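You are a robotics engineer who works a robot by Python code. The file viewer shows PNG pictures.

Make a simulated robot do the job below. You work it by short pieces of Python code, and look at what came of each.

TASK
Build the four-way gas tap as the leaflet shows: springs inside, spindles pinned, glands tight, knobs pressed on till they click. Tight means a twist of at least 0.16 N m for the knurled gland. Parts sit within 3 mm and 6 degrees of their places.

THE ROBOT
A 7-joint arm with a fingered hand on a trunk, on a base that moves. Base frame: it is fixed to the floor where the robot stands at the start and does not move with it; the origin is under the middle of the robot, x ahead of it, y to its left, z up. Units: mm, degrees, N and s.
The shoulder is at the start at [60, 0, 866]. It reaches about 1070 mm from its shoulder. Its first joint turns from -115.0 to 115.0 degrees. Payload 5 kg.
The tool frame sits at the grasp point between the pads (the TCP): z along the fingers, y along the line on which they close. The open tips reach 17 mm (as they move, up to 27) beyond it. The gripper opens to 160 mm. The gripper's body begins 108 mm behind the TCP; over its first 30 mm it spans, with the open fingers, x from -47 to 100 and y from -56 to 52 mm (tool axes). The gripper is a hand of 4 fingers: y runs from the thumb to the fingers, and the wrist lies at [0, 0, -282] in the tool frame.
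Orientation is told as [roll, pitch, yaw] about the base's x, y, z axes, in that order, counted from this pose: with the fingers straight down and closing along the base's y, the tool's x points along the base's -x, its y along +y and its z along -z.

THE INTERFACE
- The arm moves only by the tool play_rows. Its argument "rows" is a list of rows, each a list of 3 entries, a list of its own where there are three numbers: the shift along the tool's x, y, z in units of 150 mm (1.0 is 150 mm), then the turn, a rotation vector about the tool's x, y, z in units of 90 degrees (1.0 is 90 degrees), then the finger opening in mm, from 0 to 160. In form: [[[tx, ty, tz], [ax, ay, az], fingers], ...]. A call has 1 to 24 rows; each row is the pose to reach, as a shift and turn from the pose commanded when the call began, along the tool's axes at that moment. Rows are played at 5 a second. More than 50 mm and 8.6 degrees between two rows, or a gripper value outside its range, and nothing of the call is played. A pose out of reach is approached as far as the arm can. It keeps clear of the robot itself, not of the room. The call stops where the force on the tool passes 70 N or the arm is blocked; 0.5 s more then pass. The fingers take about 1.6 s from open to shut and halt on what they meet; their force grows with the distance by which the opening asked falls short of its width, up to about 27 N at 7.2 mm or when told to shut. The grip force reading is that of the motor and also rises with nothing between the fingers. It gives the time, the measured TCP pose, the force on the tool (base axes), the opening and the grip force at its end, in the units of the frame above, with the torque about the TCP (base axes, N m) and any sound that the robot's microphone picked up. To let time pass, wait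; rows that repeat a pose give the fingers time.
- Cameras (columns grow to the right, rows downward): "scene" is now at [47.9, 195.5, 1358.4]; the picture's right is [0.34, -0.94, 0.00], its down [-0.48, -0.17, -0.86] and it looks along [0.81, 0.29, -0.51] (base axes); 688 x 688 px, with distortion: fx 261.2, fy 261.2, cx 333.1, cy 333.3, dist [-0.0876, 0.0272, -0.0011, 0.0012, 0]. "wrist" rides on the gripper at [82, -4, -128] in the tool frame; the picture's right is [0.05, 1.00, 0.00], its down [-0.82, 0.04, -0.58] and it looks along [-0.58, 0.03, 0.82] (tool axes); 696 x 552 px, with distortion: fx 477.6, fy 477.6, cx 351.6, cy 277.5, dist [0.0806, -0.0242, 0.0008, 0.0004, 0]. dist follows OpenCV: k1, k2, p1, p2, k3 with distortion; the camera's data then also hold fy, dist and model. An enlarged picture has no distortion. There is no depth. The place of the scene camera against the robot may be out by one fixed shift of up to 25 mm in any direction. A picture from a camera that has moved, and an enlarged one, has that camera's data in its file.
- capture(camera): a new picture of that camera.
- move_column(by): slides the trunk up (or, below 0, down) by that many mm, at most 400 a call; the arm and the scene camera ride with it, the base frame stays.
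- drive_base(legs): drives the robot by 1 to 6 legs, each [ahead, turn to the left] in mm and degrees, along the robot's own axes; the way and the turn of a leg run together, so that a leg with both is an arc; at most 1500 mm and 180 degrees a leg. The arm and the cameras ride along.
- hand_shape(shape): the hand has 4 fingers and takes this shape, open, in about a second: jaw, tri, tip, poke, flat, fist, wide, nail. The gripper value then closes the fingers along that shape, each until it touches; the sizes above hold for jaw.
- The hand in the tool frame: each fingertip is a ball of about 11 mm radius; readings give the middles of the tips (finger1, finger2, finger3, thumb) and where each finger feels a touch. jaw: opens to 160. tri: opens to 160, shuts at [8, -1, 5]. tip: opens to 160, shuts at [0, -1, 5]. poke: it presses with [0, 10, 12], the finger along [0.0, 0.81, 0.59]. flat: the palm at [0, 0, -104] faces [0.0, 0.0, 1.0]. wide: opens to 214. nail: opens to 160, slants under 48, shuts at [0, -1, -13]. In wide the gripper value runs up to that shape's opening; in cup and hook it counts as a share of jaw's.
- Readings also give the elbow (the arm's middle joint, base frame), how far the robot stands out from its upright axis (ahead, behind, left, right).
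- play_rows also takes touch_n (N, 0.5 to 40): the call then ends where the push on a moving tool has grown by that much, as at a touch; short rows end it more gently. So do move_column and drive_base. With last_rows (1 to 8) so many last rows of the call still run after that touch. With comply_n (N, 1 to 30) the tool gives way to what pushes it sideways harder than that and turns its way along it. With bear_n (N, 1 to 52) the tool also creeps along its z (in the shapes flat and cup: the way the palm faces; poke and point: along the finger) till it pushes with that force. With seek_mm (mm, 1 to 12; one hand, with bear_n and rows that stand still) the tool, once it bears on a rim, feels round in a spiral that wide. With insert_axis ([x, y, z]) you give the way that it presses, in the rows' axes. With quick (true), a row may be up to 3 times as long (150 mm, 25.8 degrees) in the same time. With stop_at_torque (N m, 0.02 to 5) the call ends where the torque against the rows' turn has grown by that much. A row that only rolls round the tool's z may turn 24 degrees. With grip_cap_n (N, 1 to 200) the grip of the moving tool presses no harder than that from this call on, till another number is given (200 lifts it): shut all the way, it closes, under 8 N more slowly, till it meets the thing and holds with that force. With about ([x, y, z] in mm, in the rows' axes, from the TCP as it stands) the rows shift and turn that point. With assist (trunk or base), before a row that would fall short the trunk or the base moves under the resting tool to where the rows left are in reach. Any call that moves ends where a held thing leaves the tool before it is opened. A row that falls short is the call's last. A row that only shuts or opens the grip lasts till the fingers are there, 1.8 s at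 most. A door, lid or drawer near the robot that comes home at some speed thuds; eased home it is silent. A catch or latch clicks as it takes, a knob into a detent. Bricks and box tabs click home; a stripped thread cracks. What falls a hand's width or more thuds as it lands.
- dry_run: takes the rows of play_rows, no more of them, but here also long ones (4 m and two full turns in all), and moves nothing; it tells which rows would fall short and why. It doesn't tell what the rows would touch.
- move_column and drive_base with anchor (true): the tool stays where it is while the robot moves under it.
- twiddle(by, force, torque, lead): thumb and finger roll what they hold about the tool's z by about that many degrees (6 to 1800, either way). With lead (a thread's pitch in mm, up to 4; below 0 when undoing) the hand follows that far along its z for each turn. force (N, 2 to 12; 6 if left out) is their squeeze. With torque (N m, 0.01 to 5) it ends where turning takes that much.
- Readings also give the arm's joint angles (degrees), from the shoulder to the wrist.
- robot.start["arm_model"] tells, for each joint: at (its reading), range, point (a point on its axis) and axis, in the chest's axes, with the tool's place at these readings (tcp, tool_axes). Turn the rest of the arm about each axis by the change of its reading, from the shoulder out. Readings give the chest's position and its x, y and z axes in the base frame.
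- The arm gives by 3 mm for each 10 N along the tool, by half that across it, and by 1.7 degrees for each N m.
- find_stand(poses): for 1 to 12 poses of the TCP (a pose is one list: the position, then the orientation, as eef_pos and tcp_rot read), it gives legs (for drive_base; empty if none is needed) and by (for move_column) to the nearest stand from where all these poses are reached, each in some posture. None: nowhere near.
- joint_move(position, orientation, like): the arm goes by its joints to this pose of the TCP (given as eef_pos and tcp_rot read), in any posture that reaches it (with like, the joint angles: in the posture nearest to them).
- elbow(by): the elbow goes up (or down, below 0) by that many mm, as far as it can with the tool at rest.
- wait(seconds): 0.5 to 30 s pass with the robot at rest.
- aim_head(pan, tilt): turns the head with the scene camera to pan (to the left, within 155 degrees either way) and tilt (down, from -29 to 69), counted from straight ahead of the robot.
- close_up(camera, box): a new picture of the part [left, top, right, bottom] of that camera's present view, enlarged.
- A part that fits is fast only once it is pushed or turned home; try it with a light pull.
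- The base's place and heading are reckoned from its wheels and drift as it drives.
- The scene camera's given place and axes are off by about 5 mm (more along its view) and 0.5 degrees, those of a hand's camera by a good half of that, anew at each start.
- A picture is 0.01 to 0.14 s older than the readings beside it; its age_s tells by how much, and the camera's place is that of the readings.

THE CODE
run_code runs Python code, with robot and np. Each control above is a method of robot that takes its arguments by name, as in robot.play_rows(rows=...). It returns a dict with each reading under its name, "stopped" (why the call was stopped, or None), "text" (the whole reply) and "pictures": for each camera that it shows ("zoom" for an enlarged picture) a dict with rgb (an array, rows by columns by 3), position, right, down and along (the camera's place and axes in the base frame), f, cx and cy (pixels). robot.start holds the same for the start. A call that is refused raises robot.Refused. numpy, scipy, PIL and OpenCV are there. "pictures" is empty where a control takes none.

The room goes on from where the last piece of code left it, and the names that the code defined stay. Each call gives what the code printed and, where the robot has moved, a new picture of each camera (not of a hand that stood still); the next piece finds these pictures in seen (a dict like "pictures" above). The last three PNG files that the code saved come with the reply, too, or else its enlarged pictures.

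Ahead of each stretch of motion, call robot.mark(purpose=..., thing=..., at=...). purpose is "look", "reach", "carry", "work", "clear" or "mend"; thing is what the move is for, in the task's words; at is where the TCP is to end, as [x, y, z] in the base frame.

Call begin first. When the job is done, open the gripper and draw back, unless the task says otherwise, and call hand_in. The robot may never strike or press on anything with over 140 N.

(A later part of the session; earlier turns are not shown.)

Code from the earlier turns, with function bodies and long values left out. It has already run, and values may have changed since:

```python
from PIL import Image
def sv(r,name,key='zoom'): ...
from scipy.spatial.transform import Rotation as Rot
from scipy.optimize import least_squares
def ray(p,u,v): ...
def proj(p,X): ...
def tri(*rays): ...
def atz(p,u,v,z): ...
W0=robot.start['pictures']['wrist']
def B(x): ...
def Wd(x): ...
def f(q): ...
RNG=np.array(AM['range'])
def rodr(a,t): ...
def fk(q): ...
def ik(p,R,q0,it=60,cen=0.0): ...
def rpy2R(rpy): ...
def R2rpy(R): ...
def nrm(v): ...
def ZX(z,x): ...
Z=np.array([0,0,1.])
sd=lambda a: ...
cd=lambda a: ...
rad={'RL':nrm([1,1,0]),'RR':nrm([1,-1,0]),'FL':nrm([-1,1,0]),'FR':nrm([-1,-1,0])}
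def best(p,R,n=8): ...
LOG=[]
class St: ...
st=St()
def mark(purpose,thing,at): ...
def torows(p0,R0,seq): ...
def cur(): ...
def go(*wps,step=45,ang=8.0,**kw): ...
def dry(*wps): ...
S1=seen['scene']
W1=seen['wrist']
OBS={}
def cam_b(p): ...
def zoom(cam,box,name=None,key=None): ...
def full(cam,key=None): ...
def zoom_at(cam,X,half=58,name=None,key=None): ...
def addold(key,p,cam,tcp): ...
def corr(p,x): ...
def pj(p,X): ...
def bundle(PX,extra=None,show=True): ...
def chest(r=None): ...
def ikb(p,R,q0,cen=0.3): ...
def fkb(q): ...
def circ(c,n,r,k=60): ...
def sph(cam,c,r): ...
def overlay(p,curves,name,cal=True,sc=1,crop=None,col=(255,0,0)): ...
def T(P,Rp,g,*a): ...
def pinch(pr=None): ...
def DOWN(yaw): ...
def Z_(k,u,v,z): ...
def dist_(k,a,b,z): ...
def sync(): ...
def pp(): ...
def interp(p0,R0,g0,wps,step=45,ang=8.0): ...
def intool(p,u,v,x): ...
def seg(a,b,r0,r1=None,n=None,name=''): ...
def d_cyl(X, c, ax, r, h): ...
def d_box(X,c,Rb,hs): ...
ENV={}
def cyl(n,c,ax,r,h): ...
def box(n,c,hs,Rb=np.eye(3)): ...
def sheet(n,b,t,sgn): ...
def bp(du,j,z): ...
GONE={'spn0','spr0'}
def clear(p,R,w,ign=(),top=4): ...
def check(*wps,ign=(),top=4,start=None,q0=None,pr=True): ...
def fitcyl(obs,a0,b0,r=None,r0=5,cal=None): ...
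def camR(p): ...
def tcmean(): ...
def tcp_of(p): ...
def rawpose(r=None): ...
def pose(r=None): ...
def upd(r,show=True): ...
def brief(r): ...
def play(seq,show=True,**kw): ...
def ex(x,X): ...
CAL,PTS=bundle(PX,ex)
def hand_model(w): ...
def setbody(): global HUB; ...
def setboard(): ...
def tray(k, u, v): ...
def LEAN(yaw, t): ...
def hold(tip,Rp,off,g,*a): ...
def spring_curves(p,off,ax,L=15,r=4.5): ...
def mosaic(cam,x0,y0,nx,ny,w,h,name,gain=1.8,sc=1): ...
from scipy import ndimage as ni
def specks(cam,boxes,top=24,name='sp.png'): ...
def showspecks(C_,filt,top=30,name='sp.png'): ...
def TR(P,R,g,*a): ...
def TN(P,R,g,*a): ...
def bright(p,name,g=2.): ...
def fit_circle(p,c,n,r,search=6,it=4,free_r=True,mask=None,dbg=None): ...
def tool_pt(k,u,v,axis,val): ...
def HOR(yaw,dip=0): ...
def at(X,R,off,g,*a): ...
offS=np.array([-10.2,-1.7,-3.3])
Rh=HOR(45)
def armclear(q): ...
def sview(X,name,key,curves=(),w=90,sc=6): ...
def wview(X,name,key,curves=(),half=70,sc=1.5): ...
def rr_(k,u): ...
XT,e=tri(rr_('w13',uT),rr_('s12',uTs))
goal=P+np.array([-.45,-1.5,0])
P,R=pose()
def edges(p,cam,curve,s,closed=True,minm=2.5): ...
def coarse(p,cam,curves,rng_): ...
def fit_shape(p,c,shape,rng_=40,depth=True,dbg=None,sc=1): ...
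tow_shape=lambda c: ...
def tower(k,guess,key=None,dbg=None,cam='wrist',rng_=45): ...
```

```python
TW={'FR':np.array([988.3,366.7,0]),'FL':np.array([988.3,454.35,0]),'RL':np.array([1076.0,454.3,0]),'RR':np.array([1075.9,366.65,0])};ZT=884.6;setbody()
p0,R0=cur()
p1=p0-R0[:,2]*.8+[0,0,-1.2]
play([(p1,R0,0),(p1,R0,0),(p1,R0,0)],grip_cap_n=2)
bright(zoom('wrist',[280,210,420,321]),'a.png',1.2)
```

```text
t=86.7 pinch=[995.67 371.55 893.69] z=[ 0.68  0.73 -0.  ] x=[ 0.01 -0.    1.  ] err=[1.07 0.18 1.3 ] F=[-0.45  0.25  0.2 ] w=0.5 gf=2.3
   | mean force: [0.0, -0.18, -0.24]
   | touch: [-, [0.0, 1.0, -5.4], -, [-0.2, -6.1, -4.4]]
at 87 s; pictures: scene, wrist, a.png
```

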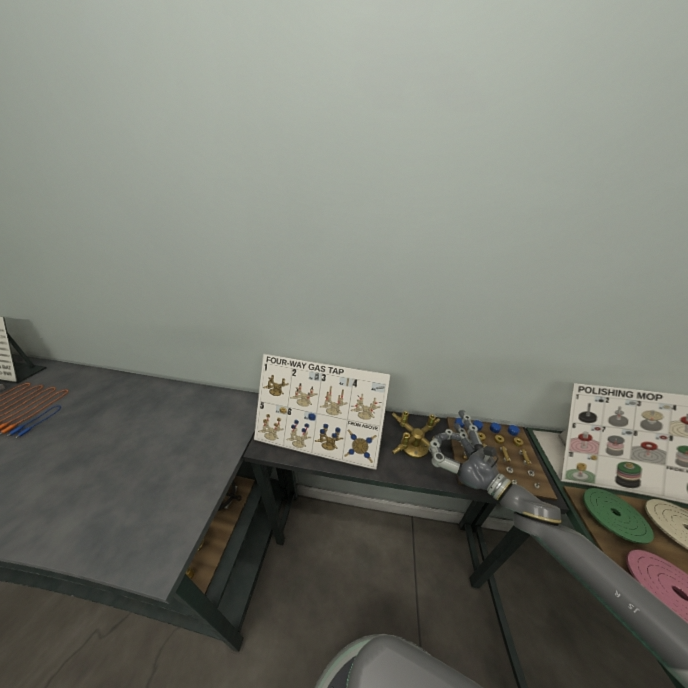

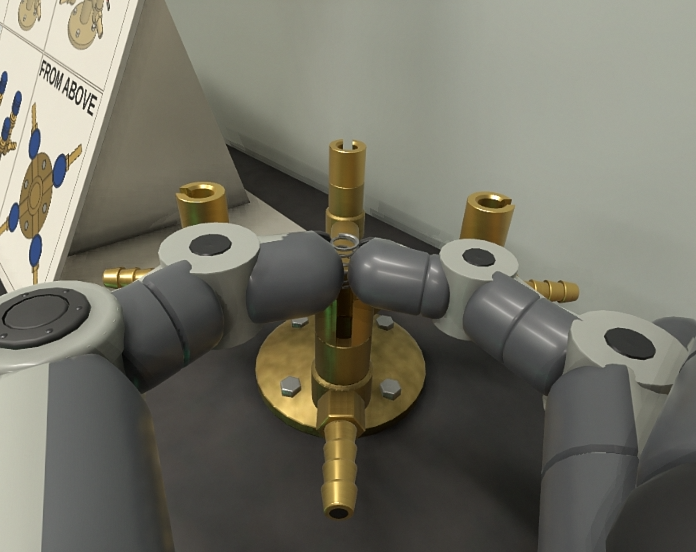

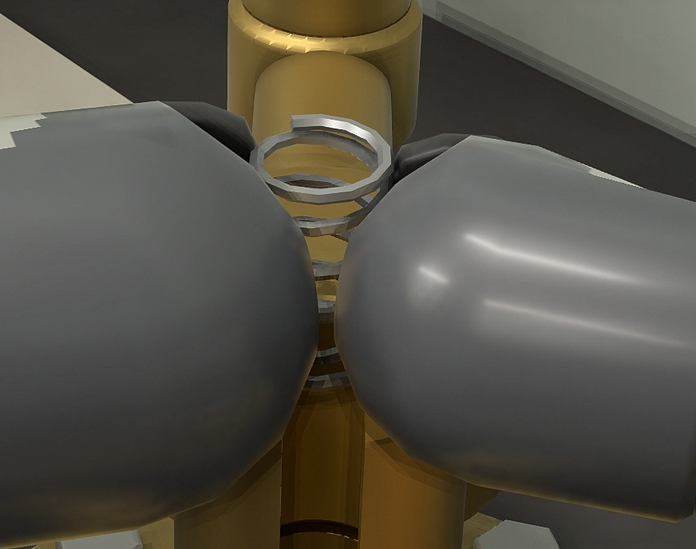

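```python
def locate(keys,rng_=45,pr=True):
    ds=[]
    for k in keys:
        pz=zoom_at('wrist',TW[k],58);c,u,e,s=fit_shape(pz,TW[k],tow_shape,rng_)
        if pr: print('  ',k,c-TW[k],round(e,2),s)
        ds.append(c-TW[k])
    d=np.median(ds,0);P,R=pose();return P-d,R
P,R=locate(['RL','FL','RR']);offS=np.array([-10.0,-1.7,-2.7]);print('foot rel',P+R@offS-TW['FR'])
p0,R0=cur();e=P+R@offS-TW['FR']
go((p0+[-e[0],-e[1],-3],R0,0,.75),touch_n=1.5)
P,R=locate(['RL','FL','RR']);print('foot rel',P+R@offS-TW['FR'])
bright(zoom('wrist',[280,210,420,321]),'a.png',1.2)
```

```text
RL [ 0.75 -0.96 -0.12] 0.28 6.7
   FL [ 0.69 -0.92 -0.08] 0.26 6.9
   RR [ 0.22 -1.1   0.1 ] 0.26 7.0
foot rel [ 0.31  0.96 -0.8 ]
t=87.9 pinch=[994.4  371.13 892.28] z=[ 0.68  0.73 -0.  ] x=[ 0.01 -0.    1.  ] err=[0.13 0.72 2.89] F=[0.03 0.1  1.  ] w=0.2 gf=2.2
   | touch: [-, [-5.1, 3.0, -6.4], -, [-3.5, -7.3, -4.4]]
   | stopped in row 4: the force on the tool changed by as much as was asked; the commanded pose now lies on the row's line, as far along as the tool got
   RL [ 0.09 -0.9  -0.35] 0.26 6.7
   FL [-0.03 -1.07 -0.29] 0.26 7.1
   RR [-0.2  -1.01 -0.09] 0.47 7.0
foot rel [-0.23  0.58 -2.  ]
at 88 s; pictures: scene, wrist, a.png
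```

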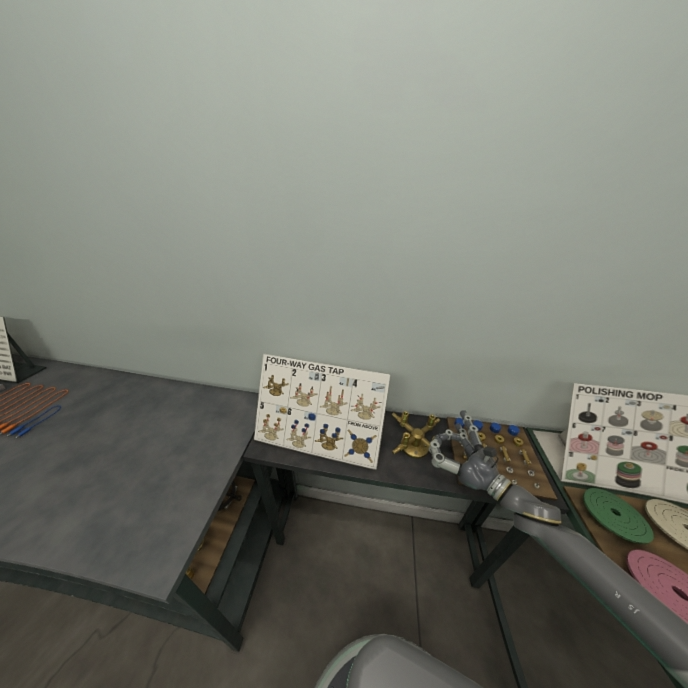

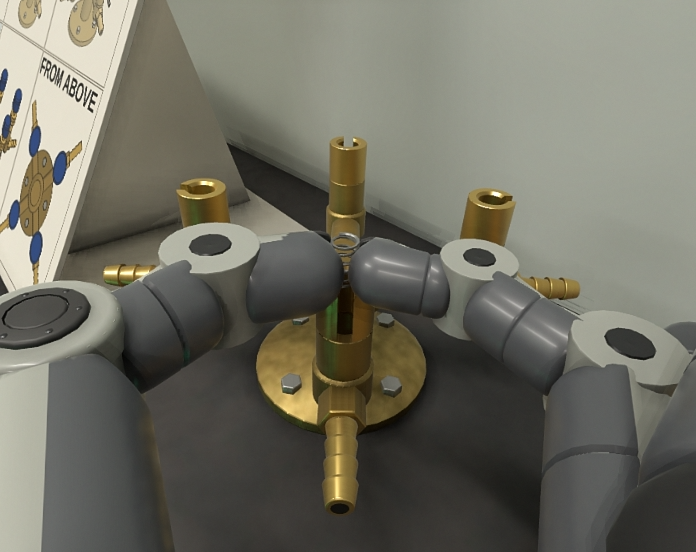

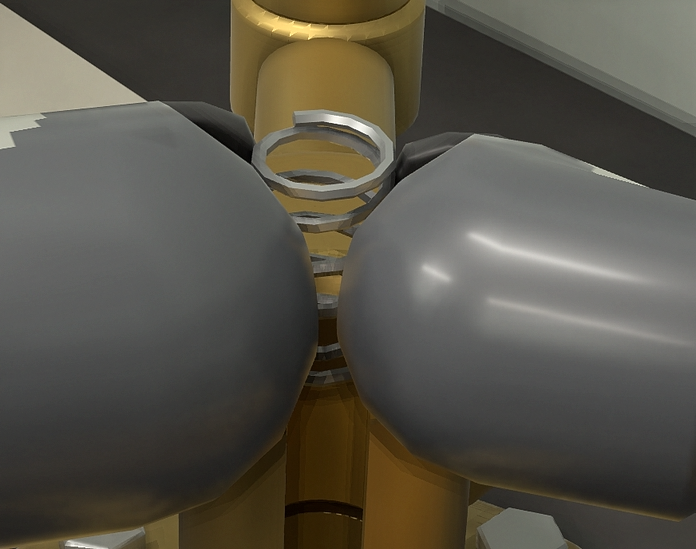

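```python
p0,R0=cur()
mark('clear','spring',p0+[0,0,10])
play([(p0,R0,12)])
bright(zoom('wrist',[270,220,420,339]),'a.png',1.5)
```

```text
t=89.4 pinch=[995.62 371.89 892.24] z=[ 0.68  0.73 -0.  ] x=[ 0.01 -0.01  1.  ] err=[ 1.22  0.76 -0.04] F=[-0.6  -0.54  0.3 ] w=10.9 gf=0.0
   | mean force: [-0.13, -0.04, 0.46]
at 89 s; pictures: scene, wrist, a.png
```

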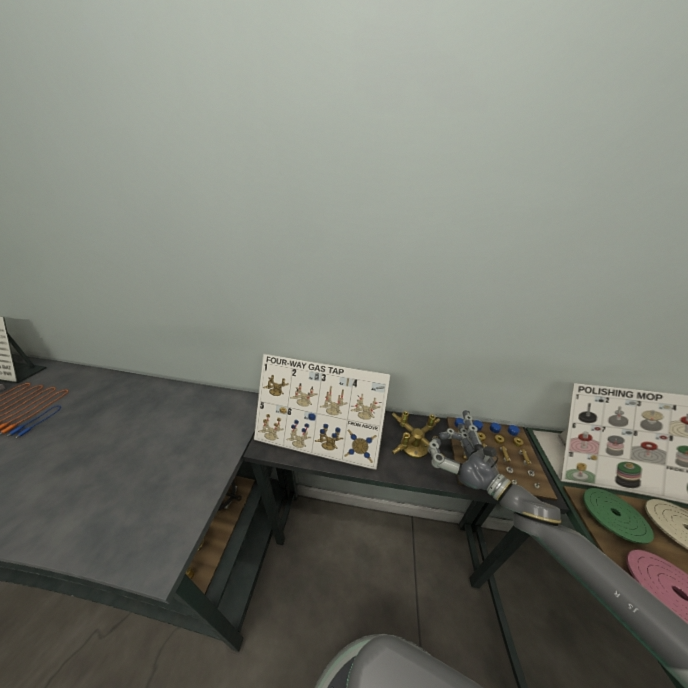

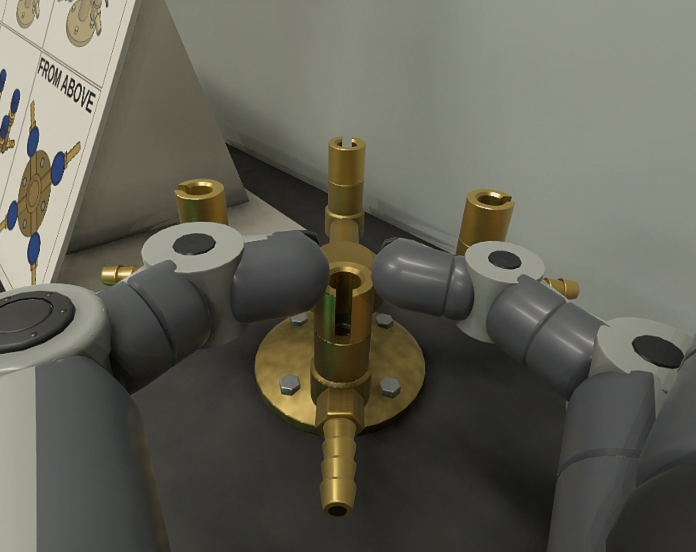

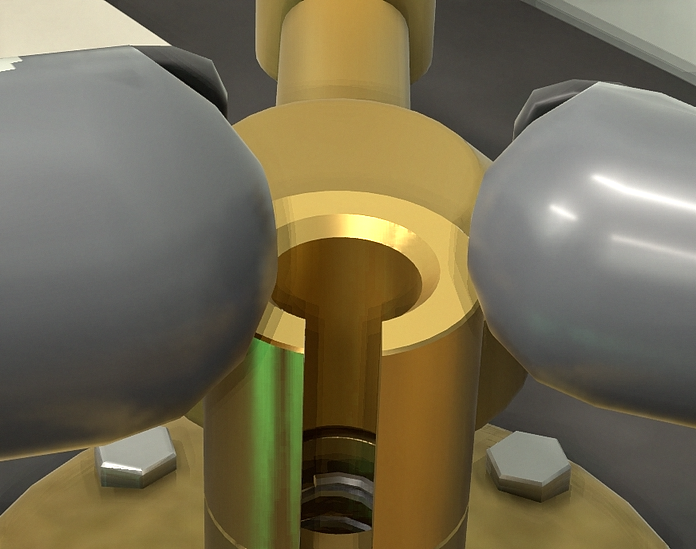

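```python
for l in LOG[-16:]: print(l['clock'],l['shape'],l['grip_width'],l['finger_force'],l['fingertips'])
p=zoom('wrist',[270,220,420,339],None,'w15');P,R=locate(['RL','FL','RR'],pr=False)
d=pose()[0]-P;c=corr(p,CAL)
def onplane(k,u,v,X0,n):
    o,dd=ray(corr(OBS[k],CAL),u,v);return o+dd*((np.array(X0)-o)@n)/(dd@n)
rF=rad['FR']
for n,uv,off in [('slot top L',(305,352),9.6),('slot top R',(382,352),9.6),('slot bottom inner',(338,533),5.3),('groove far',(340,431),-5.4),('spring top far',(340,476),-4.2)]:
    print(n,onplane('w15',*uv,TW['FR']+d+rF*off,rF)-d-TW['FR'])
for n,uv in [('thumb nail tip',(228,105)),('finger nail tip',(514,128))]: print(n,tool_pt('w15',*uv,0,0),tool_pt('w15',*uv,2,-1.5))
```

```text
58.5 nail 20.4 0.0 [[30.5, 124.9, -14.8], [0.2, 20.1, -11.8], [-29.8, 124.7, -14.9], [-0.5, -23.6, -14.5]]
59.6 nail 20.4 0.0 [[30.5, 124.9, -14.8], [0.2, 20.1, -11.8], [-29.8, 124.7, -14.9], [-0.5, -23.6, -14.5]]
61.6 nail 21.1 0.0 [[30.5, 124.9, -14.8], [0.5, 21.3, -11.4], [-29.8, 124.7, -14.9], [-0.5, -23.6, -14.5]]
62.7 nail 2.4 5.4 [[30.5, 124.9, -14.8], [-0.2, 10.1, -11.2], [-29.8, 124.7, -14.9], [0.3, -16.2, -13.7]]
63.9 nail 0.8 4.9 [[30.1, 100.5, 1.4], [0.2, 8.8, -11.9], [-29.9, 101.2, 1.5], [-0.2, -15.1, -13.9]]
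65.9 nail 0.8 5.1 [[30.1, 100.5, 1.4], [0.2, 8.8, -11.9], [-29.9, 101.2, 1.5], [-0.2, -15.1, -13.9]]
71.7 nail 0.8 4.9 [[30.1, 100.5, 1.4], [0.2, 8.8, -11.9], [-29.9, 101.2, 1.5], [-0.2, -15.1, -13.9]]
76.2 nail 0.7 5.2 [[30.1, 100.5, 1.4], [0.2, 8.8, -11.9], [-29.9, 101.2, 1.5], [-0.2, -15.1, -13.9]]
77.8 nail 0.7 5.5 [[30.1, 100.5, 1.4], [0.2, 8.8, -11.9], [-29.9, 101.2, 1.5], [-0.2, -15.1, -13.9]]
79.9 nail 0.7 5.2 [[30.1, 100.5, 1.4], [0.2, 8.8, -11.9], [-29.9, 101.2, 1.5], [-0.2, -15.1, -13.9]]
83.3 nail 0.0 5.7 [[30.1, 100.5, 1.4], [-0.3, 9.9, -10.8], [-30.1, 99.4, 1.9], [-0.2, -15.1, -13.9]]
84.4 nail 0.0 5.2 [[30.1, 100.5, 1.4], [-0.3, 9.9, -10.8], [-30.1, 99.4, 1.9], [-0.2, -15.1, -13.9]]
85.6 nail 0.0 5.2 [[30.1, 100.5, 1.4], [-0.3, 9.9, -10.8], [-30.1, 99.4, 1.9], [-0.2, -15.1, -13.9]]
86.7 nail 0.5 2.3 [[30.4, 112.7, -4.4], [-0.3, 8.5, -11.7], [-29.7, 111.7, -5.2], [-0.2, -15.1, -13.9]]
87.9 nail 0.2 2.2 [[30.4, 114.9, -6.9], [-0.3, 8.5, -11.7], [-29.8, 115.1, -7.7], [-0.2, -15.1, -13.9]]
89.4 nail 10.9 0.0 [[29.8, 122.1, -12.2], [0.3, 16.1, -10.7], [-29.8, 123.3, -12.9], [0.3, -18.7, -13.8]]
slot top L [-8.73 -4.85 -0.09]
slot top R [-5.13 -8.44  0.09]
slot bottom inner [ -3.8   -3.69 -19.97]
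groove far [  3.78   3.86 -19.2 ]
spring top far [  3.     2.94 -22.7 ]
thumb nail tip [  0.   -10.57   4.52] [  3.65 -10.28  -1.5 ]
finger nail tip [0.   9.62 2.88] [ 2.69  9.16 -1.5 ]
at 89 s; pictures: 301_zoom.png, 303_zoom.png, 305_zoom.png
```

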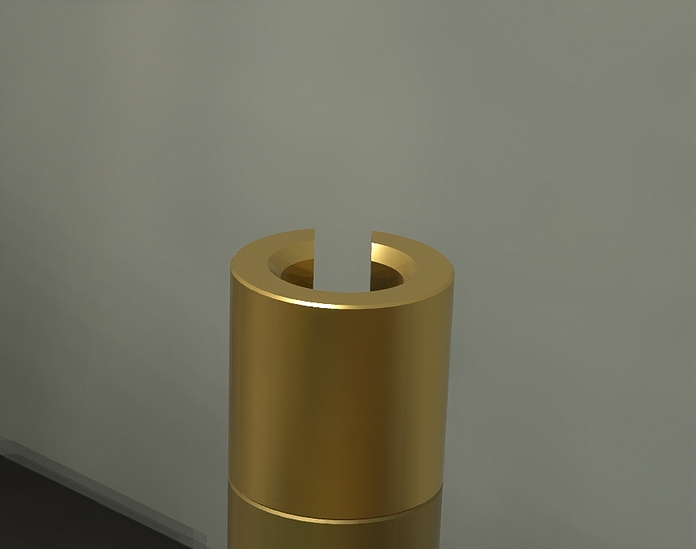

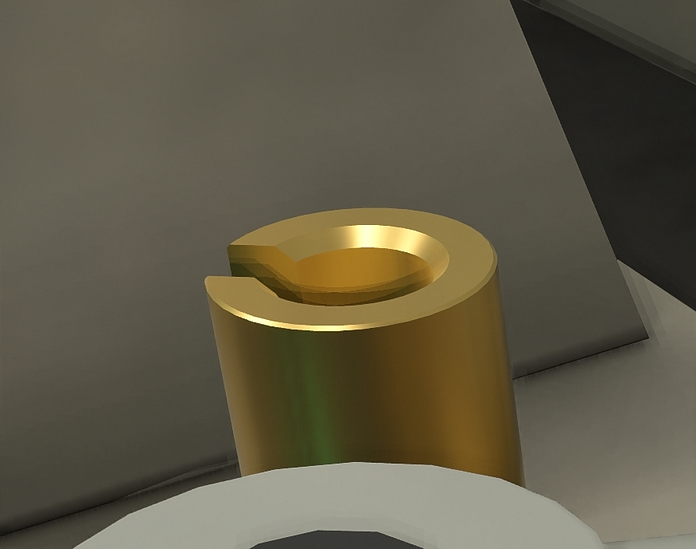

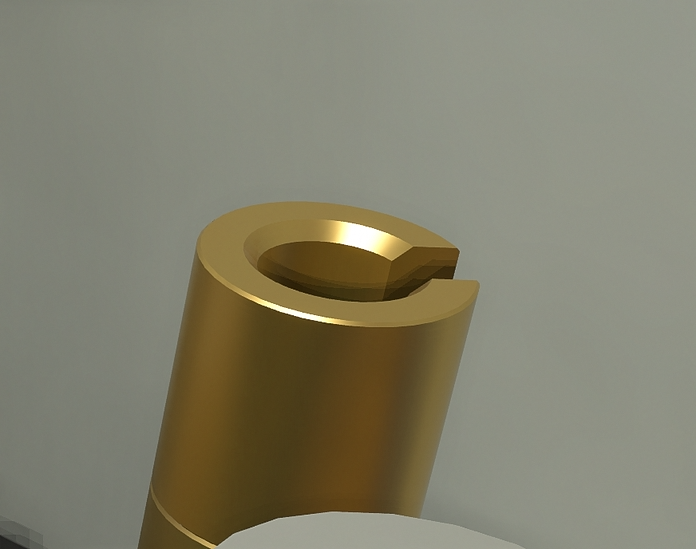

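```python
def play(seq,show=True,**kw):
    while seq:
        n=len(seq);k=n if n<=24 else int(np.ceil(n/np.ceil(n/24)))
        part,seq=seq[:k],seq[k:]
        p0,R0=cur();st.tgt=part[-1]
        r=robot.play_rows(rows=torows(p0,R0,part),**kw);upd(r,show and (not seq or bool(r['stopped'])))
        st.g=part[-1][2]
        if r['stopped'] and "row's line" in r['stopped'] and 'last_rows' not in kw:
            pm=(pose()[0]+rawpose()[0])/2;pts=[p0]+[a[0] for a in part];b=None
            for i in range(len(part)):
                d=pts[i+1]-pts[i];t=np.clip((pm-pts[i])@d/(d@d+1e-9),0,1);q=pts[i]+t*d
                if b is None or np.linalg.norm(q-pm)<b[0]: b=(np.linalg.norm(q-pm),q,part[i][1])
            st.cmd=(b[1],b[2])
        elif r['stopped'] or 'comply_n' in kw: st.cmd=None
        elif 'bear_n' in kw:
            pm=(pose()[0]+rawpose()[0])/2;ax=part[-1][1]@np.array(kw.get('insert_axis',[0,0,1.]));st.cmd=(part[-1][0]+ax*((pm-part[-1][0])@ax),part[-1][1])
        else: st.cmd=(part[-1][0],part[-1][1])
        if r['stopped']: break
    return r
_hm2=hand_model
st.idle=125
def hand_model(w):
    C_,r_,nm=_hm2(w);C_=C_.copy()
    if st.shape=='nail' and w<48:
        keep=[i for i,n in enumerate(nm) if not n.startswith(('thumb','finger'))];S=[]
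        tt=np.array([0,-14.5-w/2,-13.8]);ft=np.array([0,10+w/2,-11.5]);td=tt+[0,-21,-1];fd=ft+[0,24,-1];tm=np.array([0,-58-.3*w,-49]);fm=np.array([0,55+.2*w,-50])
        S+=seg(tt,td,12.8,name='thumb')+seg(td+[5,0,0],td-[5,0,0],13,name='thumb')+seg(td,tm,13,name='thumb')+seg(tm+[5,0,0],tm-[5,0,0],17,name='thumb')+seg(tm,[0,-35,-108],15,name='thumb')
        S+=seg(ft,fd,11,name='finger')+seg(fd+[4,0,0],fd-[4,0,0],11,name='finger')+seg(fd,fm,11,name='finger')+seg(fm+[4,0,0],fm-[4,0,0],13,name='finger')+seg(fm,[0,33,-108],12,name='finger')
        C_=np.r_[C_[keep],[s[0] for s in S]];r_=np.r_[r_[keep],[s[1] for s in S]];nm=[nm[i] for i in keep]+[s[2] for s in S]
    if w<=0.01 or st.idle<125:   # idle fingers swing in while something is held
        y=min(st.idle,100);a=np.arctan2(90,94)-np.arcsin((y-33)/130.)
        Rr=Rot.from_euler('x',a).as_matrix();i=[k for k,n in enumerate(nm) if n in('f1','f3')];o=np.array([0,33,-108])
        C_=np.r_[C_,(C_[i]-o)@Rr.T+o];r_=np.r_[r_,r_[i]];nm=nm+[nm[k]+'in' for k in i]
    return C_,r_,nm
st.shape='nail';print(hand_model(0)[0][-1])
def check(*wps,ign=(),top=4,start=None,q0=None,pr=True,wfix=None):
    p0,R0=start or cur();best={};q=np.array(q0 if q0 is not None else st.r['joint angles'],float);mq=999;emax=0;ac=(999,'')
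    for i,(p,R,g) in enumerate(interp(p0,R0,st.g,[w[:3] for w in wps],8,3)):
        for d,k,n in clear(p,R,g if wfix is None else wfix,ign,6):
            if k not in best or d<best[k][0]: best[k]=(d,k,n,i)
        if i%3==0:
            q,e=ikb(p,R,q,cen=0);emax=max(emax,e);mq=min(mq,np.min(np.minimum(q-RNG[:,0],RNG[:,1]-q)));ac=min(ac,armclear(q))
    if pr: print('clear',sorted(best.values())[:top],'of',i,'| arm',ac,'q',q.round(),'margin',round(mq),'ikerr',round(emax,1))
    return q
def shape(s):
    st.tgt=None;c=st.cmd;upd(robot.hand_shape(shape=s),False);st.shape=s;st.g=160;st.cmd=c
PR=Rot.from_euler('x',1,degrees=True).as_matrix()
BO=np.array([982.6,247.2,0]);BA=-1.8;setboard();cyl('fallen',[1004.5,207.5,795],[-.01,1,0],5,52)
p0,R0=cur()
s=bp(0,1,805)
w1=[(p0+[-8,-8,22],R0,12),T([965,250,940],HOR(10,55),12),T([s[0],s[1],900],DOWN(-20),12)]
check(*w1)
st.shape='tip';print(clear(*T([s[0],s[1],900],DOWN(-20),160)))
for j,y in ((1,-20),(2,-20),(3,-45)):
    print(j,clear(*T(bp(0,j,804.5),DOWN(y),18),ign=[f'spr{j}'],top=5),'\n ',clear(*T(bp(0,j,804.5),DOWN(y),0),ign=[f'spr{j}',f'cup{j}'],top=6))
st.shape='nail'
```

```text
[-30.   100.07   3.52]
clear [(6.2, 'towFR', 'thumb', 0), (32.1, 'board', 'box', 0), (33.3, 'table', 'box', 0), (39.0, 'towbFR', 'thumb', 0)] of 41 | arm (99.4, 'greenstuff') q [ 10.  30.  -1.  95. -15.  60.  70.] margin 16 ikerr 0.0
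[(69.8, 'towFR', 'thumb'), (82.5, 'pin2', 'fingernail'), (82.9, 'crA0', 'thumbnail'), (84.1, 'wall', 'cam')]
1 [(-0.4, 'board', 'fingernail'), (1.8, 'fallen', 'thumbtip'), (4.7, 'cup1', 'fingertip'), (7.6, 'table', 'fingernail'), (9.7, 'spr3', 'f1')] 
  [(-0.5, 'board', 'fingernail'), (3.0, 'spr3', 'f1in'), (5.9, 'cup3', 'f1in'), (7.0, 'fallen', 'thumbtip'), (7.5, 'table', 'fingernail'), (9.3, 'spn1', 'thumbtip')]
2 [(-0.4, 'board', 'fingernail'), (4.7, 'cup2', 'fingertip'), (7.6, 'table', 'fingernail'), (11.4, 'spn2', 'thumbtip'), (13.0, 'crA2', 'thumbtip')] 
  [(-0.5, 'board', 'fingernail'), (7.5, 'table', 'fingernail'), (9.3, 'spn2', 'thumbtip'), (12.9, 'crA2', 'thumbtip'), (14.0, 'pin3', 'f3in'), (16.5, 'sock3', 'f3in')]
3 [(-8.1, 'greenstuff', 'f1'), (-0.4, 'board', 'fingernail'), (2.1, 'spn3', 'thumbtip'), (3.3, 'crA3', 'thumbtip'), (4.7, 'cup3', 'fingertip')] 
  [(-13.1, 'greenstuff', 'f1in'), (-0.5, 'board', 'fingernail'), (3.5, 'spn3', 'thumb'), (7.0, 'mop', 'cam'), (7.1, 'crA3', 'thumb'), (7.5, 'table', 'fingernail')]
at 89 s; pictures: none, as the robot has not moved
```

```python
gd=tri(ray(W0,242,382),ray(W1,265,293),ray(S1,405,393));pk=tri(ray(W0,200,306),ray(W1,234,225),ray(S1,413,421));print(B(gd[0]),gd[1],B(pk[0]),pk[1])
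print(B(atz(W1,231,293,gd[0][2])),B(atz(W1,300,293,gd[0][2])),'board corner',B(atz(W0,312,392,790)),B(atz(W0,183,117,790)))
```

```text
[871.76 -90.93 828.14] [0.8126711181243965, 1.778232825367142, 2.0464901521910757] [747.12 -97.53 811.62] [1.996166661970006, 0.6777994072277187, 2.5571666597569456]
[ 858.54 -147.29  828.14] [888.18 -36.08 828.14] board corner [954.84 -23.52 790.  ] [541.45 -24.21 790.  ]
at 89 s; pictures: none, as the robot has not moved
```

```python
addold('W1',W1,'wrist',OBS['z6']['tcp']);addold('W0',W0,'wrist',OBS['zw']['tcp'])
pz=zoom('scene',[570,460,685,575],'a.png','sgr')
print(tri(rr_('W1',(265,293)),rr_('W0',(242,382)),rr_('s2',(618,516))))
```

```text
(array([873.97, -86.44, 826.58]), [2.942769708924003, 1.69222980274665, 4.5801619236847095])
at 89 s; pictures: a.png
```

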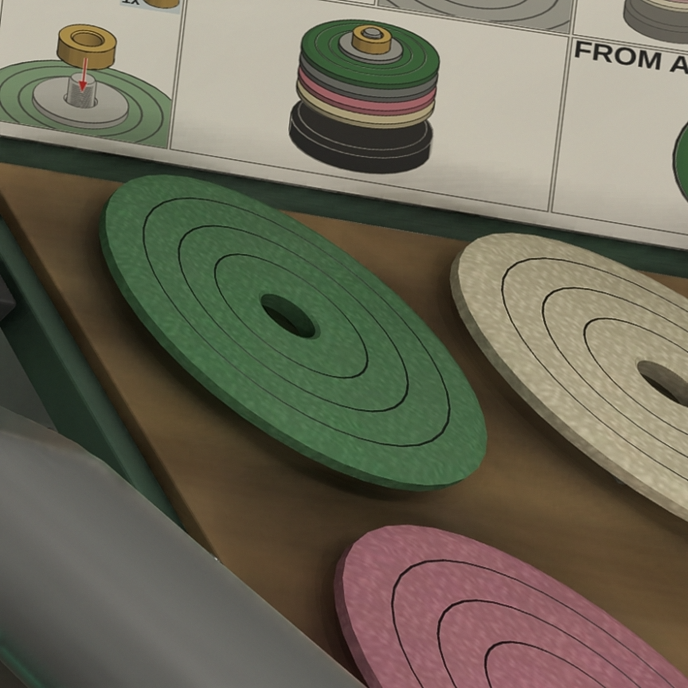

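```python
ENV.pop('greenstuff');box('greenboard',[748,-424,787],[208,400,5]);cyl('discG',[874,-88,790],Z,60,39);cyl('discP',[748,-96,790],Z,60,39);box('greenrest',[720,-480,800],[200,330,25])
st.shape='tip'
for y in (-25,-15,-8,0,8): print(y,clear(*T(bp(0,1,804.5),DOWN(y),17),ign=['spr1','board','table','cup1'],top=2),clear(*T(bp(0,1,804.5),DOWN(y),0),ign=['spr1','board','table','cup1'],top=2))
st.shape='nail'
```

```text
-25 [(0.6, 'fallen', 'thumbtip'), (9.4, 'spn1', 'thumbtip')] [(5.9, 'fallen', 'thumbnail'), (6.8, 'spr3', 'f1in')]
-15 [(3.5, 'fallen', 'thumbtip'), (8.9, 'spr3', 'f1')] [(3.8, 'spr3', 'f1in'), (6.4, 'cup3', 'f1in')]
-8 [(5.7, 'fallen', 'thumbtip'), (7.1, 'spn3', 'f1')] [(4.1, 'crA3', 'f1in'), (5.0, 'spn3', 'f1in')]
0 [(5.3, 'spn3', 'f1'), (8.5, 'fallen', 'thumbtip')] [(3.8, 'crA3', 'f1in'), (5.3, 'spn3', 'f1')]
8 [(6.5, 'spn3', 'f1'), (9.3, 'spr3', 'f3')] [(6.5, 'spn3', 'f1'), (7.0, 'spr3', 'f3in')]
at 89 s; pictures: none, as the robot has not moved
```

```python
mark('reach','spring',bp(0,1,809))
w1=[(p0+[-8,-8,22],R0,12),T([965,250,940],HOR(20,55),12),T([s[0],s[1],895],DOWN(6),12)]
go(*w1,ang=8.4)
shape('tip')
go(T([s[0],s[1],830],DOWN(6),17,13))
cup_shape=lambda c:[circ(c,Z,9.05,90)]
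def board_item(guess,shp,name,dbg=None,key=None,rng_=45,depth=True):
    pz=zoom_at('wrist',guess,58,None,key);c,u,e,sc=fit_shape(pz,guess,shp,rng_,depth=depth,dbg=dbg);print('  ',name,c,'d',c-guess,round(e,2),sc);return c
c1=board_item(bp(0,1,793),cup_shape,'cup1','a.png','w16')
c0=board_item(bp(0,0,793),cup_shape,'cup0','b.png');c2=board_item(bp(0,2,793),cup_shape,'cup2','c.png')
print(st.r['fingertips'],st.r['joint angles'])
```

```text
t=93.0 pinch=[981.55 186.07 897.83] z=[-0.  0. -1.] x=[ 1.    0.09 -0.  ] err=[0.9  0.83 2.83] F=[ 0.54 -0.6  -0.3 ] w=11.0 gf=0.0
t=95.4 pinch=[981.19 185.29 830.87] z=[-0. -0. -1.] x=[ 1.   0.1 -0. ] err=[0.54 0.07 0.87] F=[0.5  0.26 0.2 ] w=80.8 gf=0.1
   cup1 [981.03 186.85 791.51] d [ 0.37  1.62 -1.49] 0.5 7.3
   cup0 [982.41 250.12 790.9 ] d [-0.19  2.92 -2.1 ] 0.33 7.2
   cup2 [979.17 123.69 791.62] d [ 0.46  0.43 -1.38] 0.22 5.5
[[29.8, 123.9, -14.8], [0.2, 42.9, 6.3], [-29.7, 120.6, -10.7], [0.5, -59.0, 5.4]] [22.7, 39.7, 16.8, 91.9, -30.9, 58.8, 59.8]
at 96 s; pictures: scene, wrist, a.png, b.png, c.png
```

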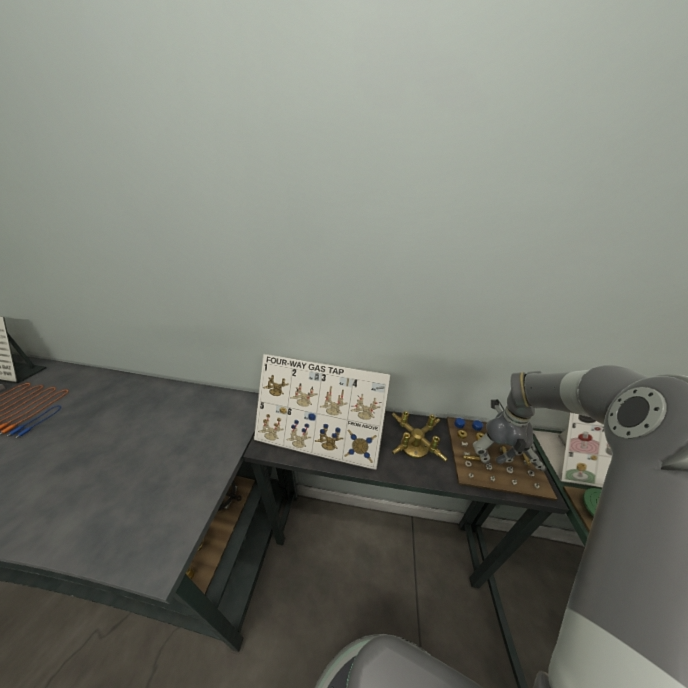

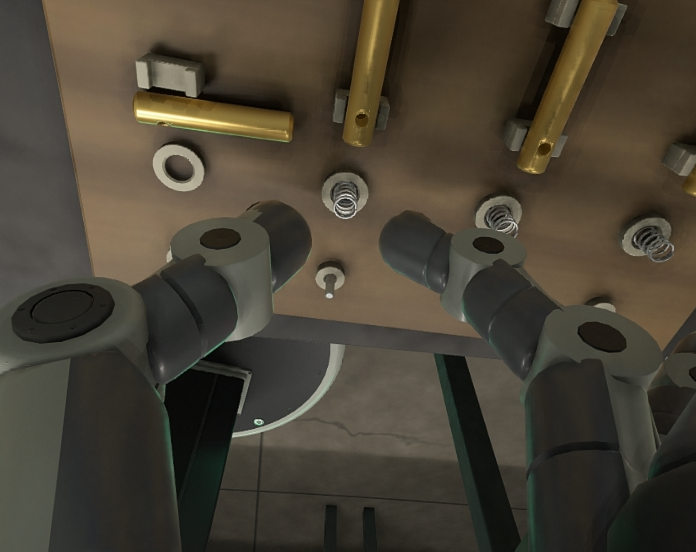

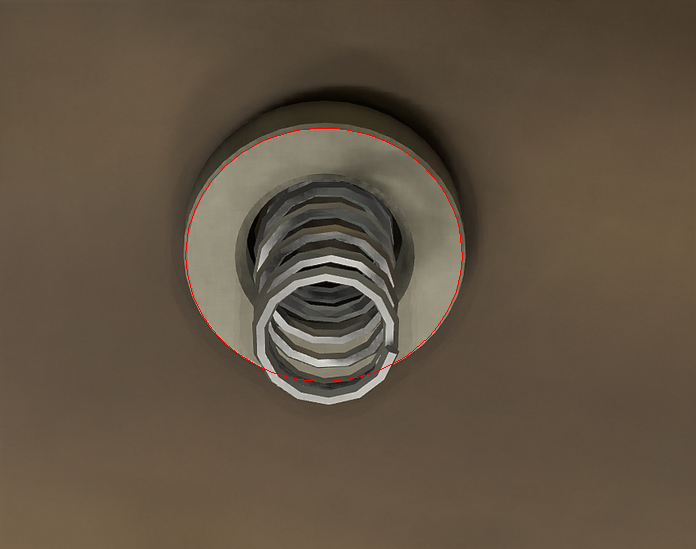

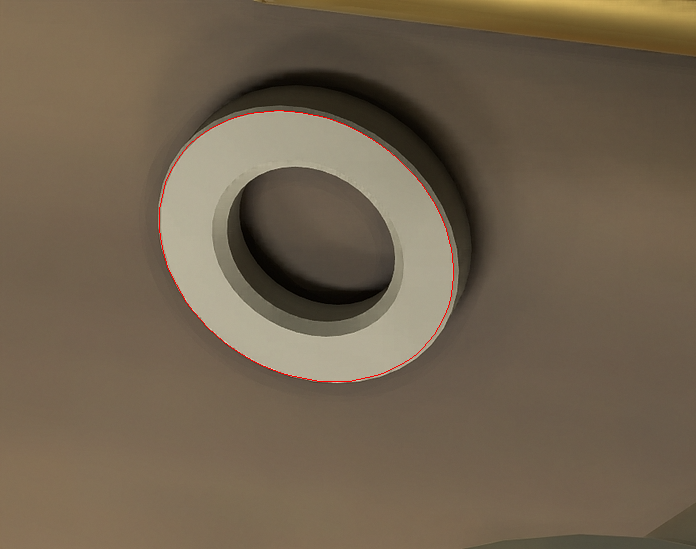

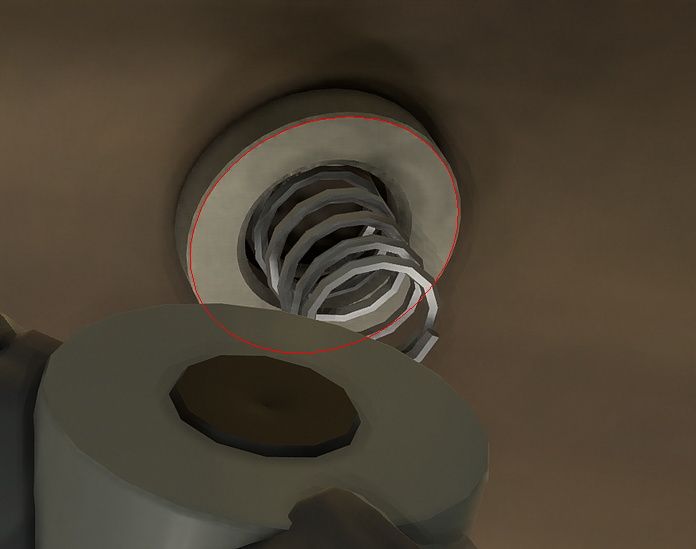

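```python
o=corr(OBS['w16'],CAL)['position'];k=124/np.linalg.norm(c0-c2);print('scale',k,'r',9.05*k)
c1s=o+(c1-o)*k;print(c1s,o+(c0-o)*k,o+(c2-o)*k)
RC=9.05*k;cup_shape=lambda c:[circ(c,Z,RC,90)]
ring_shape=lambda c:[circ(c,Z,4.42,60)]
c,u,e,sc=fit_shape(OBS['w16'],c1s+[0,0,11],ring_shape,25,dbg='a.png');print(c,u,e)
oo,d=rr_('w16',u);t=tri((oo,d),(c1s,Z));print('top on cup axis',t)
print('board level from cup foot',tri(rr_('w16',(328,102)),(c1s+pose()[1][:,0]*9.2,Z)))
print('pinch now',pinch()[0],'cmd',pinch(cur())[0])
```

```text
scale 0.9804127228698082 r 8.872735141971765
[982.62 187.11 794.89] [983.97 249.14 794.29] [980.79 125.18 794.99]
[981.22 186.85 803.52] [326.88 339.71] 0.26382457437991746
top on cup axis (array([982.62, 187.09, 806.29]), [0.017810372060333594, 0.017810372060317374])
board level from cup foot (array([991.77, 188.04, 791.51]), [0.02817150762061943, 0.02817150762072049])
pinch now [981.19 185.29 830.87] cmd [980.65 185.23 830.  ]
at 96 s; pictures: a.png
```

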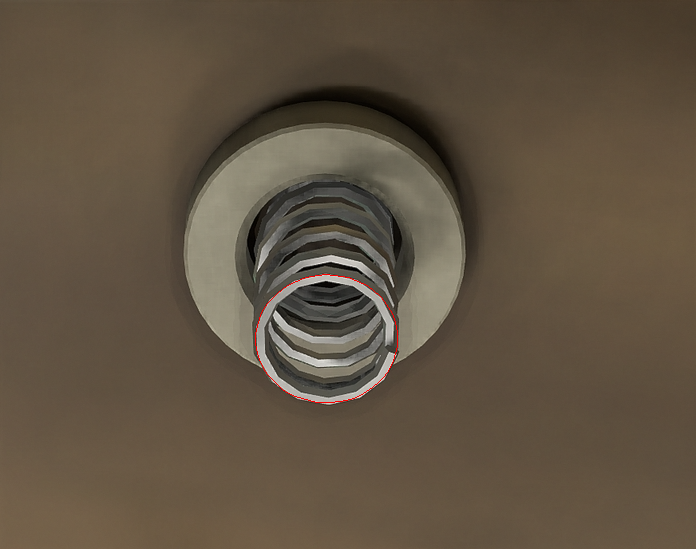

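```python
def zoom(cam,box,name=None,key=None):
    p=cam_b(robot.close_up(camera=cam,box=[int(b) for b in box])['pictures']['zoom'])
    p['cam']=cam;p['tcp']=tcp_of(p) if cam=='wrist' else pose();p['tips']=st.r['fingertips']
    if cam=='wrist': st.pose=p['tcp']
    if name: Image.fromarray(p['rgb']).save(name)
    if key: OBS[key]=p
    return p
def bias():  # seen minus commanded, for the present rest
    return pose()[0]-cur()[0]
OBS['w16']['tcp']=tcp_of(OBS['w16']);st.pose=OBS['w16']['tcp'];b=bias();print('bias',b)
g=np.array([982.62,187.1,791.5+14.3])-b
go(T(g+[0,0,3],DOWN(6),17,8),T(g+[0,0,-2.5],DOWN(6),17,1.1),touch_n=1.5)
print(st.r['fingertips'])
c,u,e,sc=fit_shape(zoom_at('wrist',c1s,58,None,'w17'),c1s,cup_shape,40,dbg='a.png');print('cup rel pinch',c-pinch()[0],e,sc)
```

```text
bias [ 1.28  0.79 -0.6 ]
t=99.2 pinch=[982.48 187.19 804.01] z=[-0. -0. -1.] x=[ 1.   0.1 -0. ] err=[1.14 0.88 0.11] F=[ 0.32 -0.31  0.8 ] w=17.6 gf=0.0
   | touch: [-, -, -, [2.8, -24.4, 20.4]]
   | stopped in row 8: the force on the tool changed by as much as was asked; the commanded pose now lies on the row's line, as far along as the tool got
[[29.8, 123.9, -14.8], [-0.8, 17.3, 5.1], [-29.7, 124.8, -15.4], [0.0, -21.5, 4.2]]
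cup rel pinch [-0.36  0.56 -9.53] 0.29319363482768307 6.9
at 99 s; pictures: scene, wrist, a.png
```

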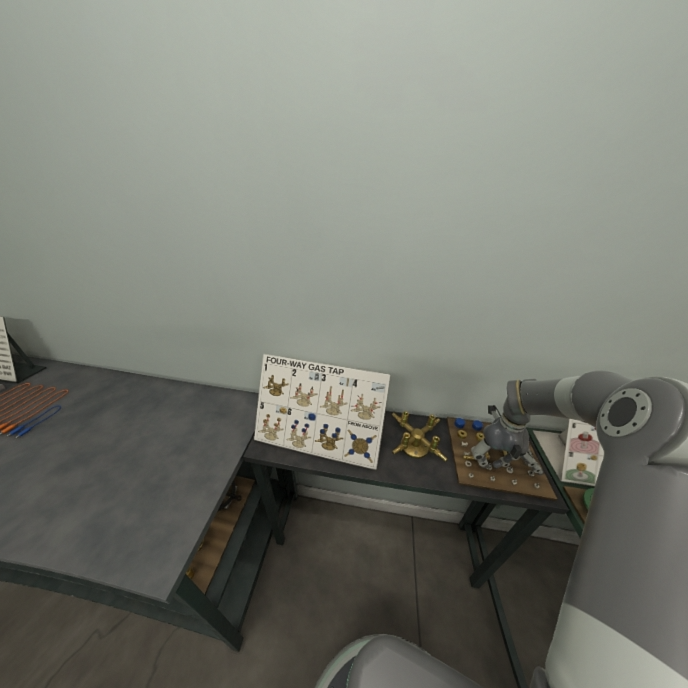

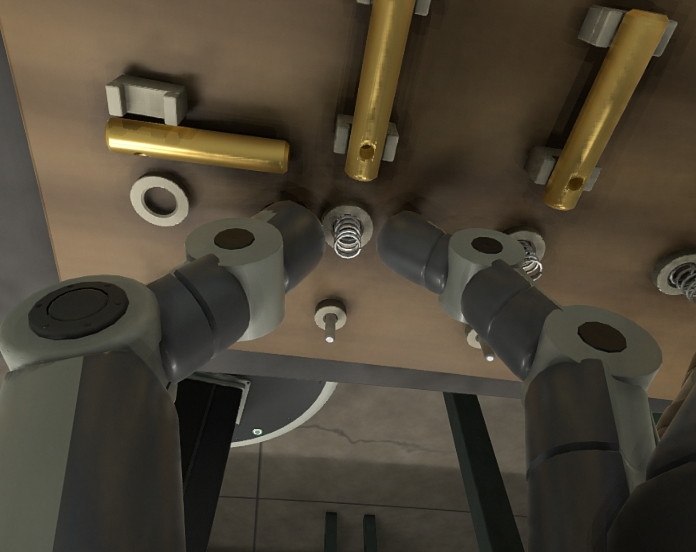

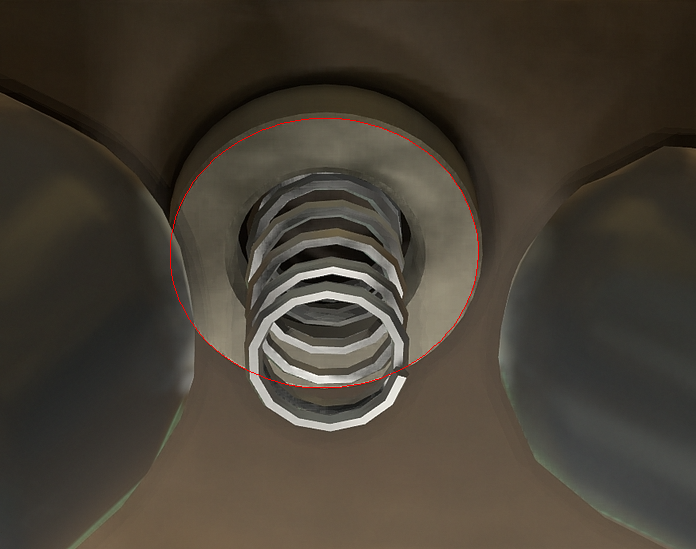

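```python
p0,R0=cur()
play([(p0+[0,0,.2],R0,0)],grip_cap_n=3)
bright(zoom('wrist',[290,195,406,287],None,'w18'),'a.png',1.5)
mark('carry','spring',TW['RL']+[0,0,17])
p0,R0=cur()
go((p0+[0,0,5],R0,0,2.5),(p0+[0,0,20],R0,0,8))
print(st.r['fingertips'])
bright(zoom('wrist',[290,195,406,287],None,'w19'),'b.png',1.5)
```

```text
t=100.5 pinch=[982.5  187.17 804.1 ] z=[-0. -0. -1.] x=[ 1.   0.1 -0. ] err=[ 1.16  0.86 -0.6 ] F=[-0.86  0.28  0.6 ] w=5.0 gf=3.2
   | touch: [-, [0.1, 4.6, 4.9], -, [0.2, -6.3, 6.8]]
t=101.6 pinch=[981.26 186.14 824.78] z=[-0. -0. -1.] x=[ 1.    0.09 -0.  ] err=[-0.08 -0.17  0.08] F=[-0.16 -0.16 -0.1 ] w=4.5 gf=2.9
   | touch: [-, [-0.1, 4.7, 5.6], -, [-0.2, -4.3, 5.7]]
[[30.3, 110.5, -5.1], [0.0, 12.8, 6.1], [-30.3, 110.6, -5.2], [-0.7, -14.2, 4.0]]
at 102 s; pictures: scene, wrist, a.png, b.png
```

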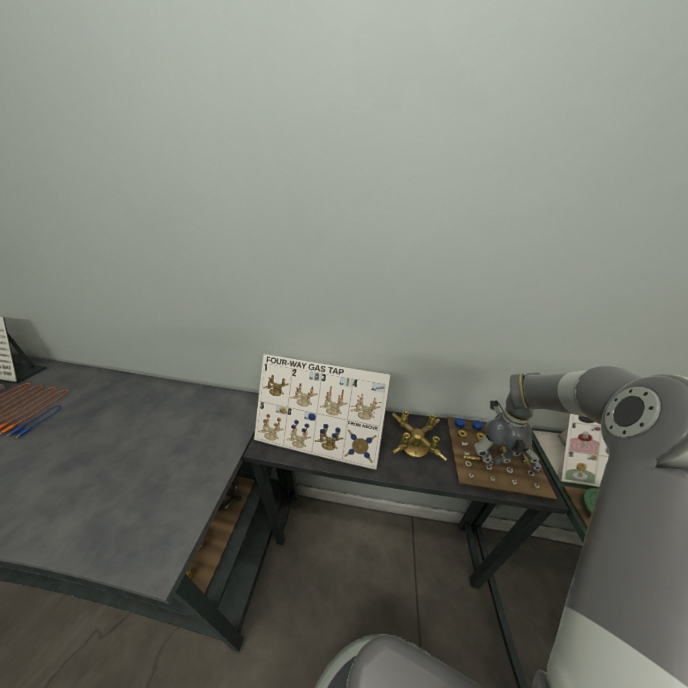

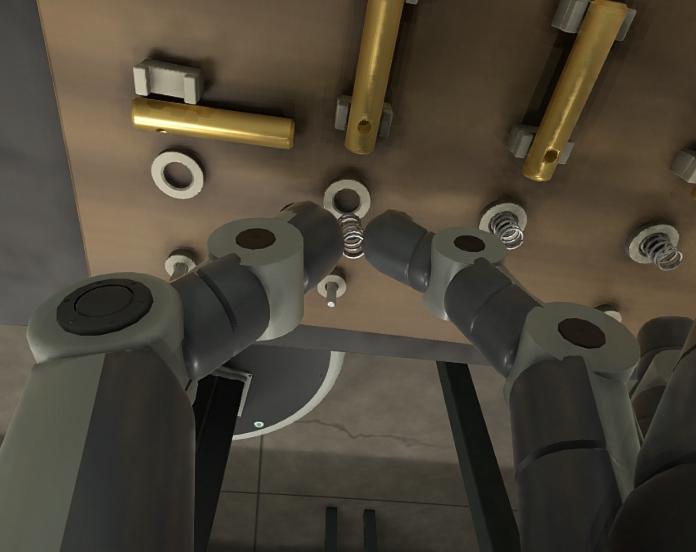

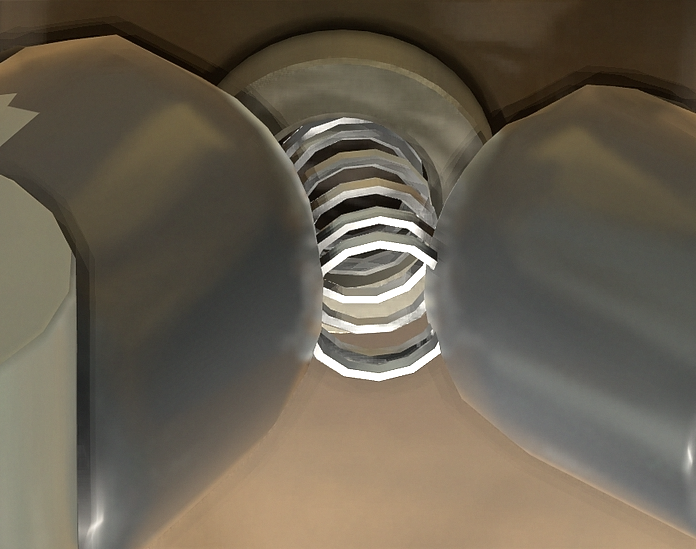

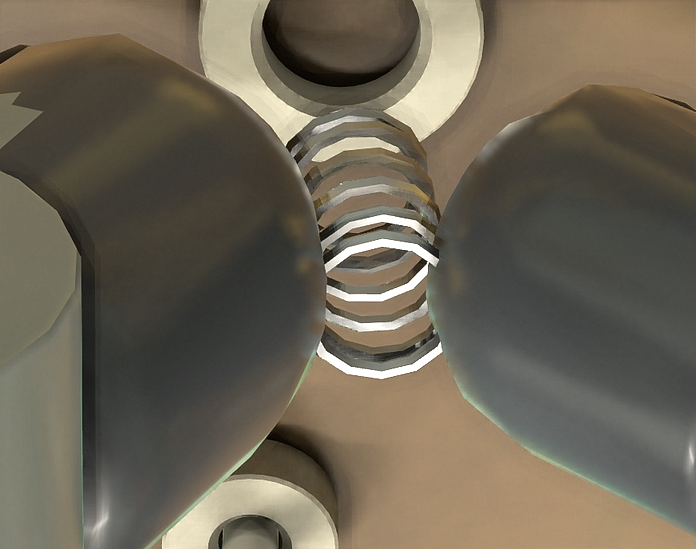

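```python
def pinch_pt(k,u,v,axis,val):
    o,d=tray(k,u,v);return o+d*(val-o[axis])/d[axis]
tp=pinch_pt('w19',381,309,2,-.8);bt=pinch_pt('w19',358,178,2,13.5);print(tp,bt)
foot=(bt*.75+tp*.25);foot[2]=14
Rp=DOWN(-75)
wps=[T([1000,230,900],DOWN(-25),0,25),T([1050,380,925],DOWN(-75),0,25),hold(TW['RL']+[0,0,20],Rp,foot,0,20)]
check(*wps,hold(TW['RL']+[0,0,-2],Rp,foot,0),top=6)
```

```text
[-1.    1.43 -0.8 ] [-0.79  0.42 13.5 ]
clear [(-6.3, 'leaflet', 'box', 45), (-2.5, 'towRL', 'fingernail', 45), (4.8, 'towFL', 'f3in', 45), (11.0, 'spr1', 'fingernail', 0), (14.8, 'towFR', 'f1in', 45), (19.1, 'spn1', 'fingernail', 0)] of 45 | arm (45.0, 'wall') q [-13.  43.   3.  73. -24.  77. 150.] margin 22 ikerr 0.0
at 102 s; pictures: none, as the robot has not moved
```

```python
Rp=DOWN(-52)
wps=[T([1000,230,900],DOWN(-20),0,25),T([1050,380,925],DOWN(-52),0,25),hold(TW['RL']+[0,0,20],Rp,foot,0,20)]
check(*wps,hold(TW['RL']+[0,0,-2],Rp,foot,0),top=6)
```

```text
clear [(-2.5, 'towRL', 'fingernail', 45), (11.0, 'spr1', 'fingernail', 0), (11.6, 'towFR', 'f1in', 45), (15.9, 'wall', 'cam', 42), (18.4, 'leaflet', 'box', 45), (19.0, 'spn1', 'fingernail', 0)] of 45 | arm (45.6, 'wall') q [-10.  43.   7.  73. -28.  77. 130.] margin 42 ikerr 0.0
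at 102 s; pictures: none, as the robot has not moved
```

```python
GONE|={'spr1'};setboard()
go(*wps,ang=7)
bright(zoom('wrist',[290,195,406,287],None,'w20'),'b.png',1.3)
c=tower('RL',TW['RL'],'w20t','a.png');P,R=pinch();print('foot rel',P+R@foot-c,'bias',bias())
```

```text
t=105.1 pinch=[1079.12  452.83  919.83] z=[ 0. -0. -1.] x=[ 0.61 -0.79  0.  ] err=[ 2.07 -1.21  1.23] F=[-0.25 -0.45 -0.2 ] w=4.5 gf=2.7
   | touch: [-, [0.3, 4.6, 4.9], -, [-0.5, -3.4, 6.5]]
RL [1077.23  453.67  884.46] e 0.33 6.5
foot rel [ 0.87 -0.63 21.37] bias [ 2.07 -1.21  1.23]
at 105 s; pictures: scene, wrist, b.png, a.png
```

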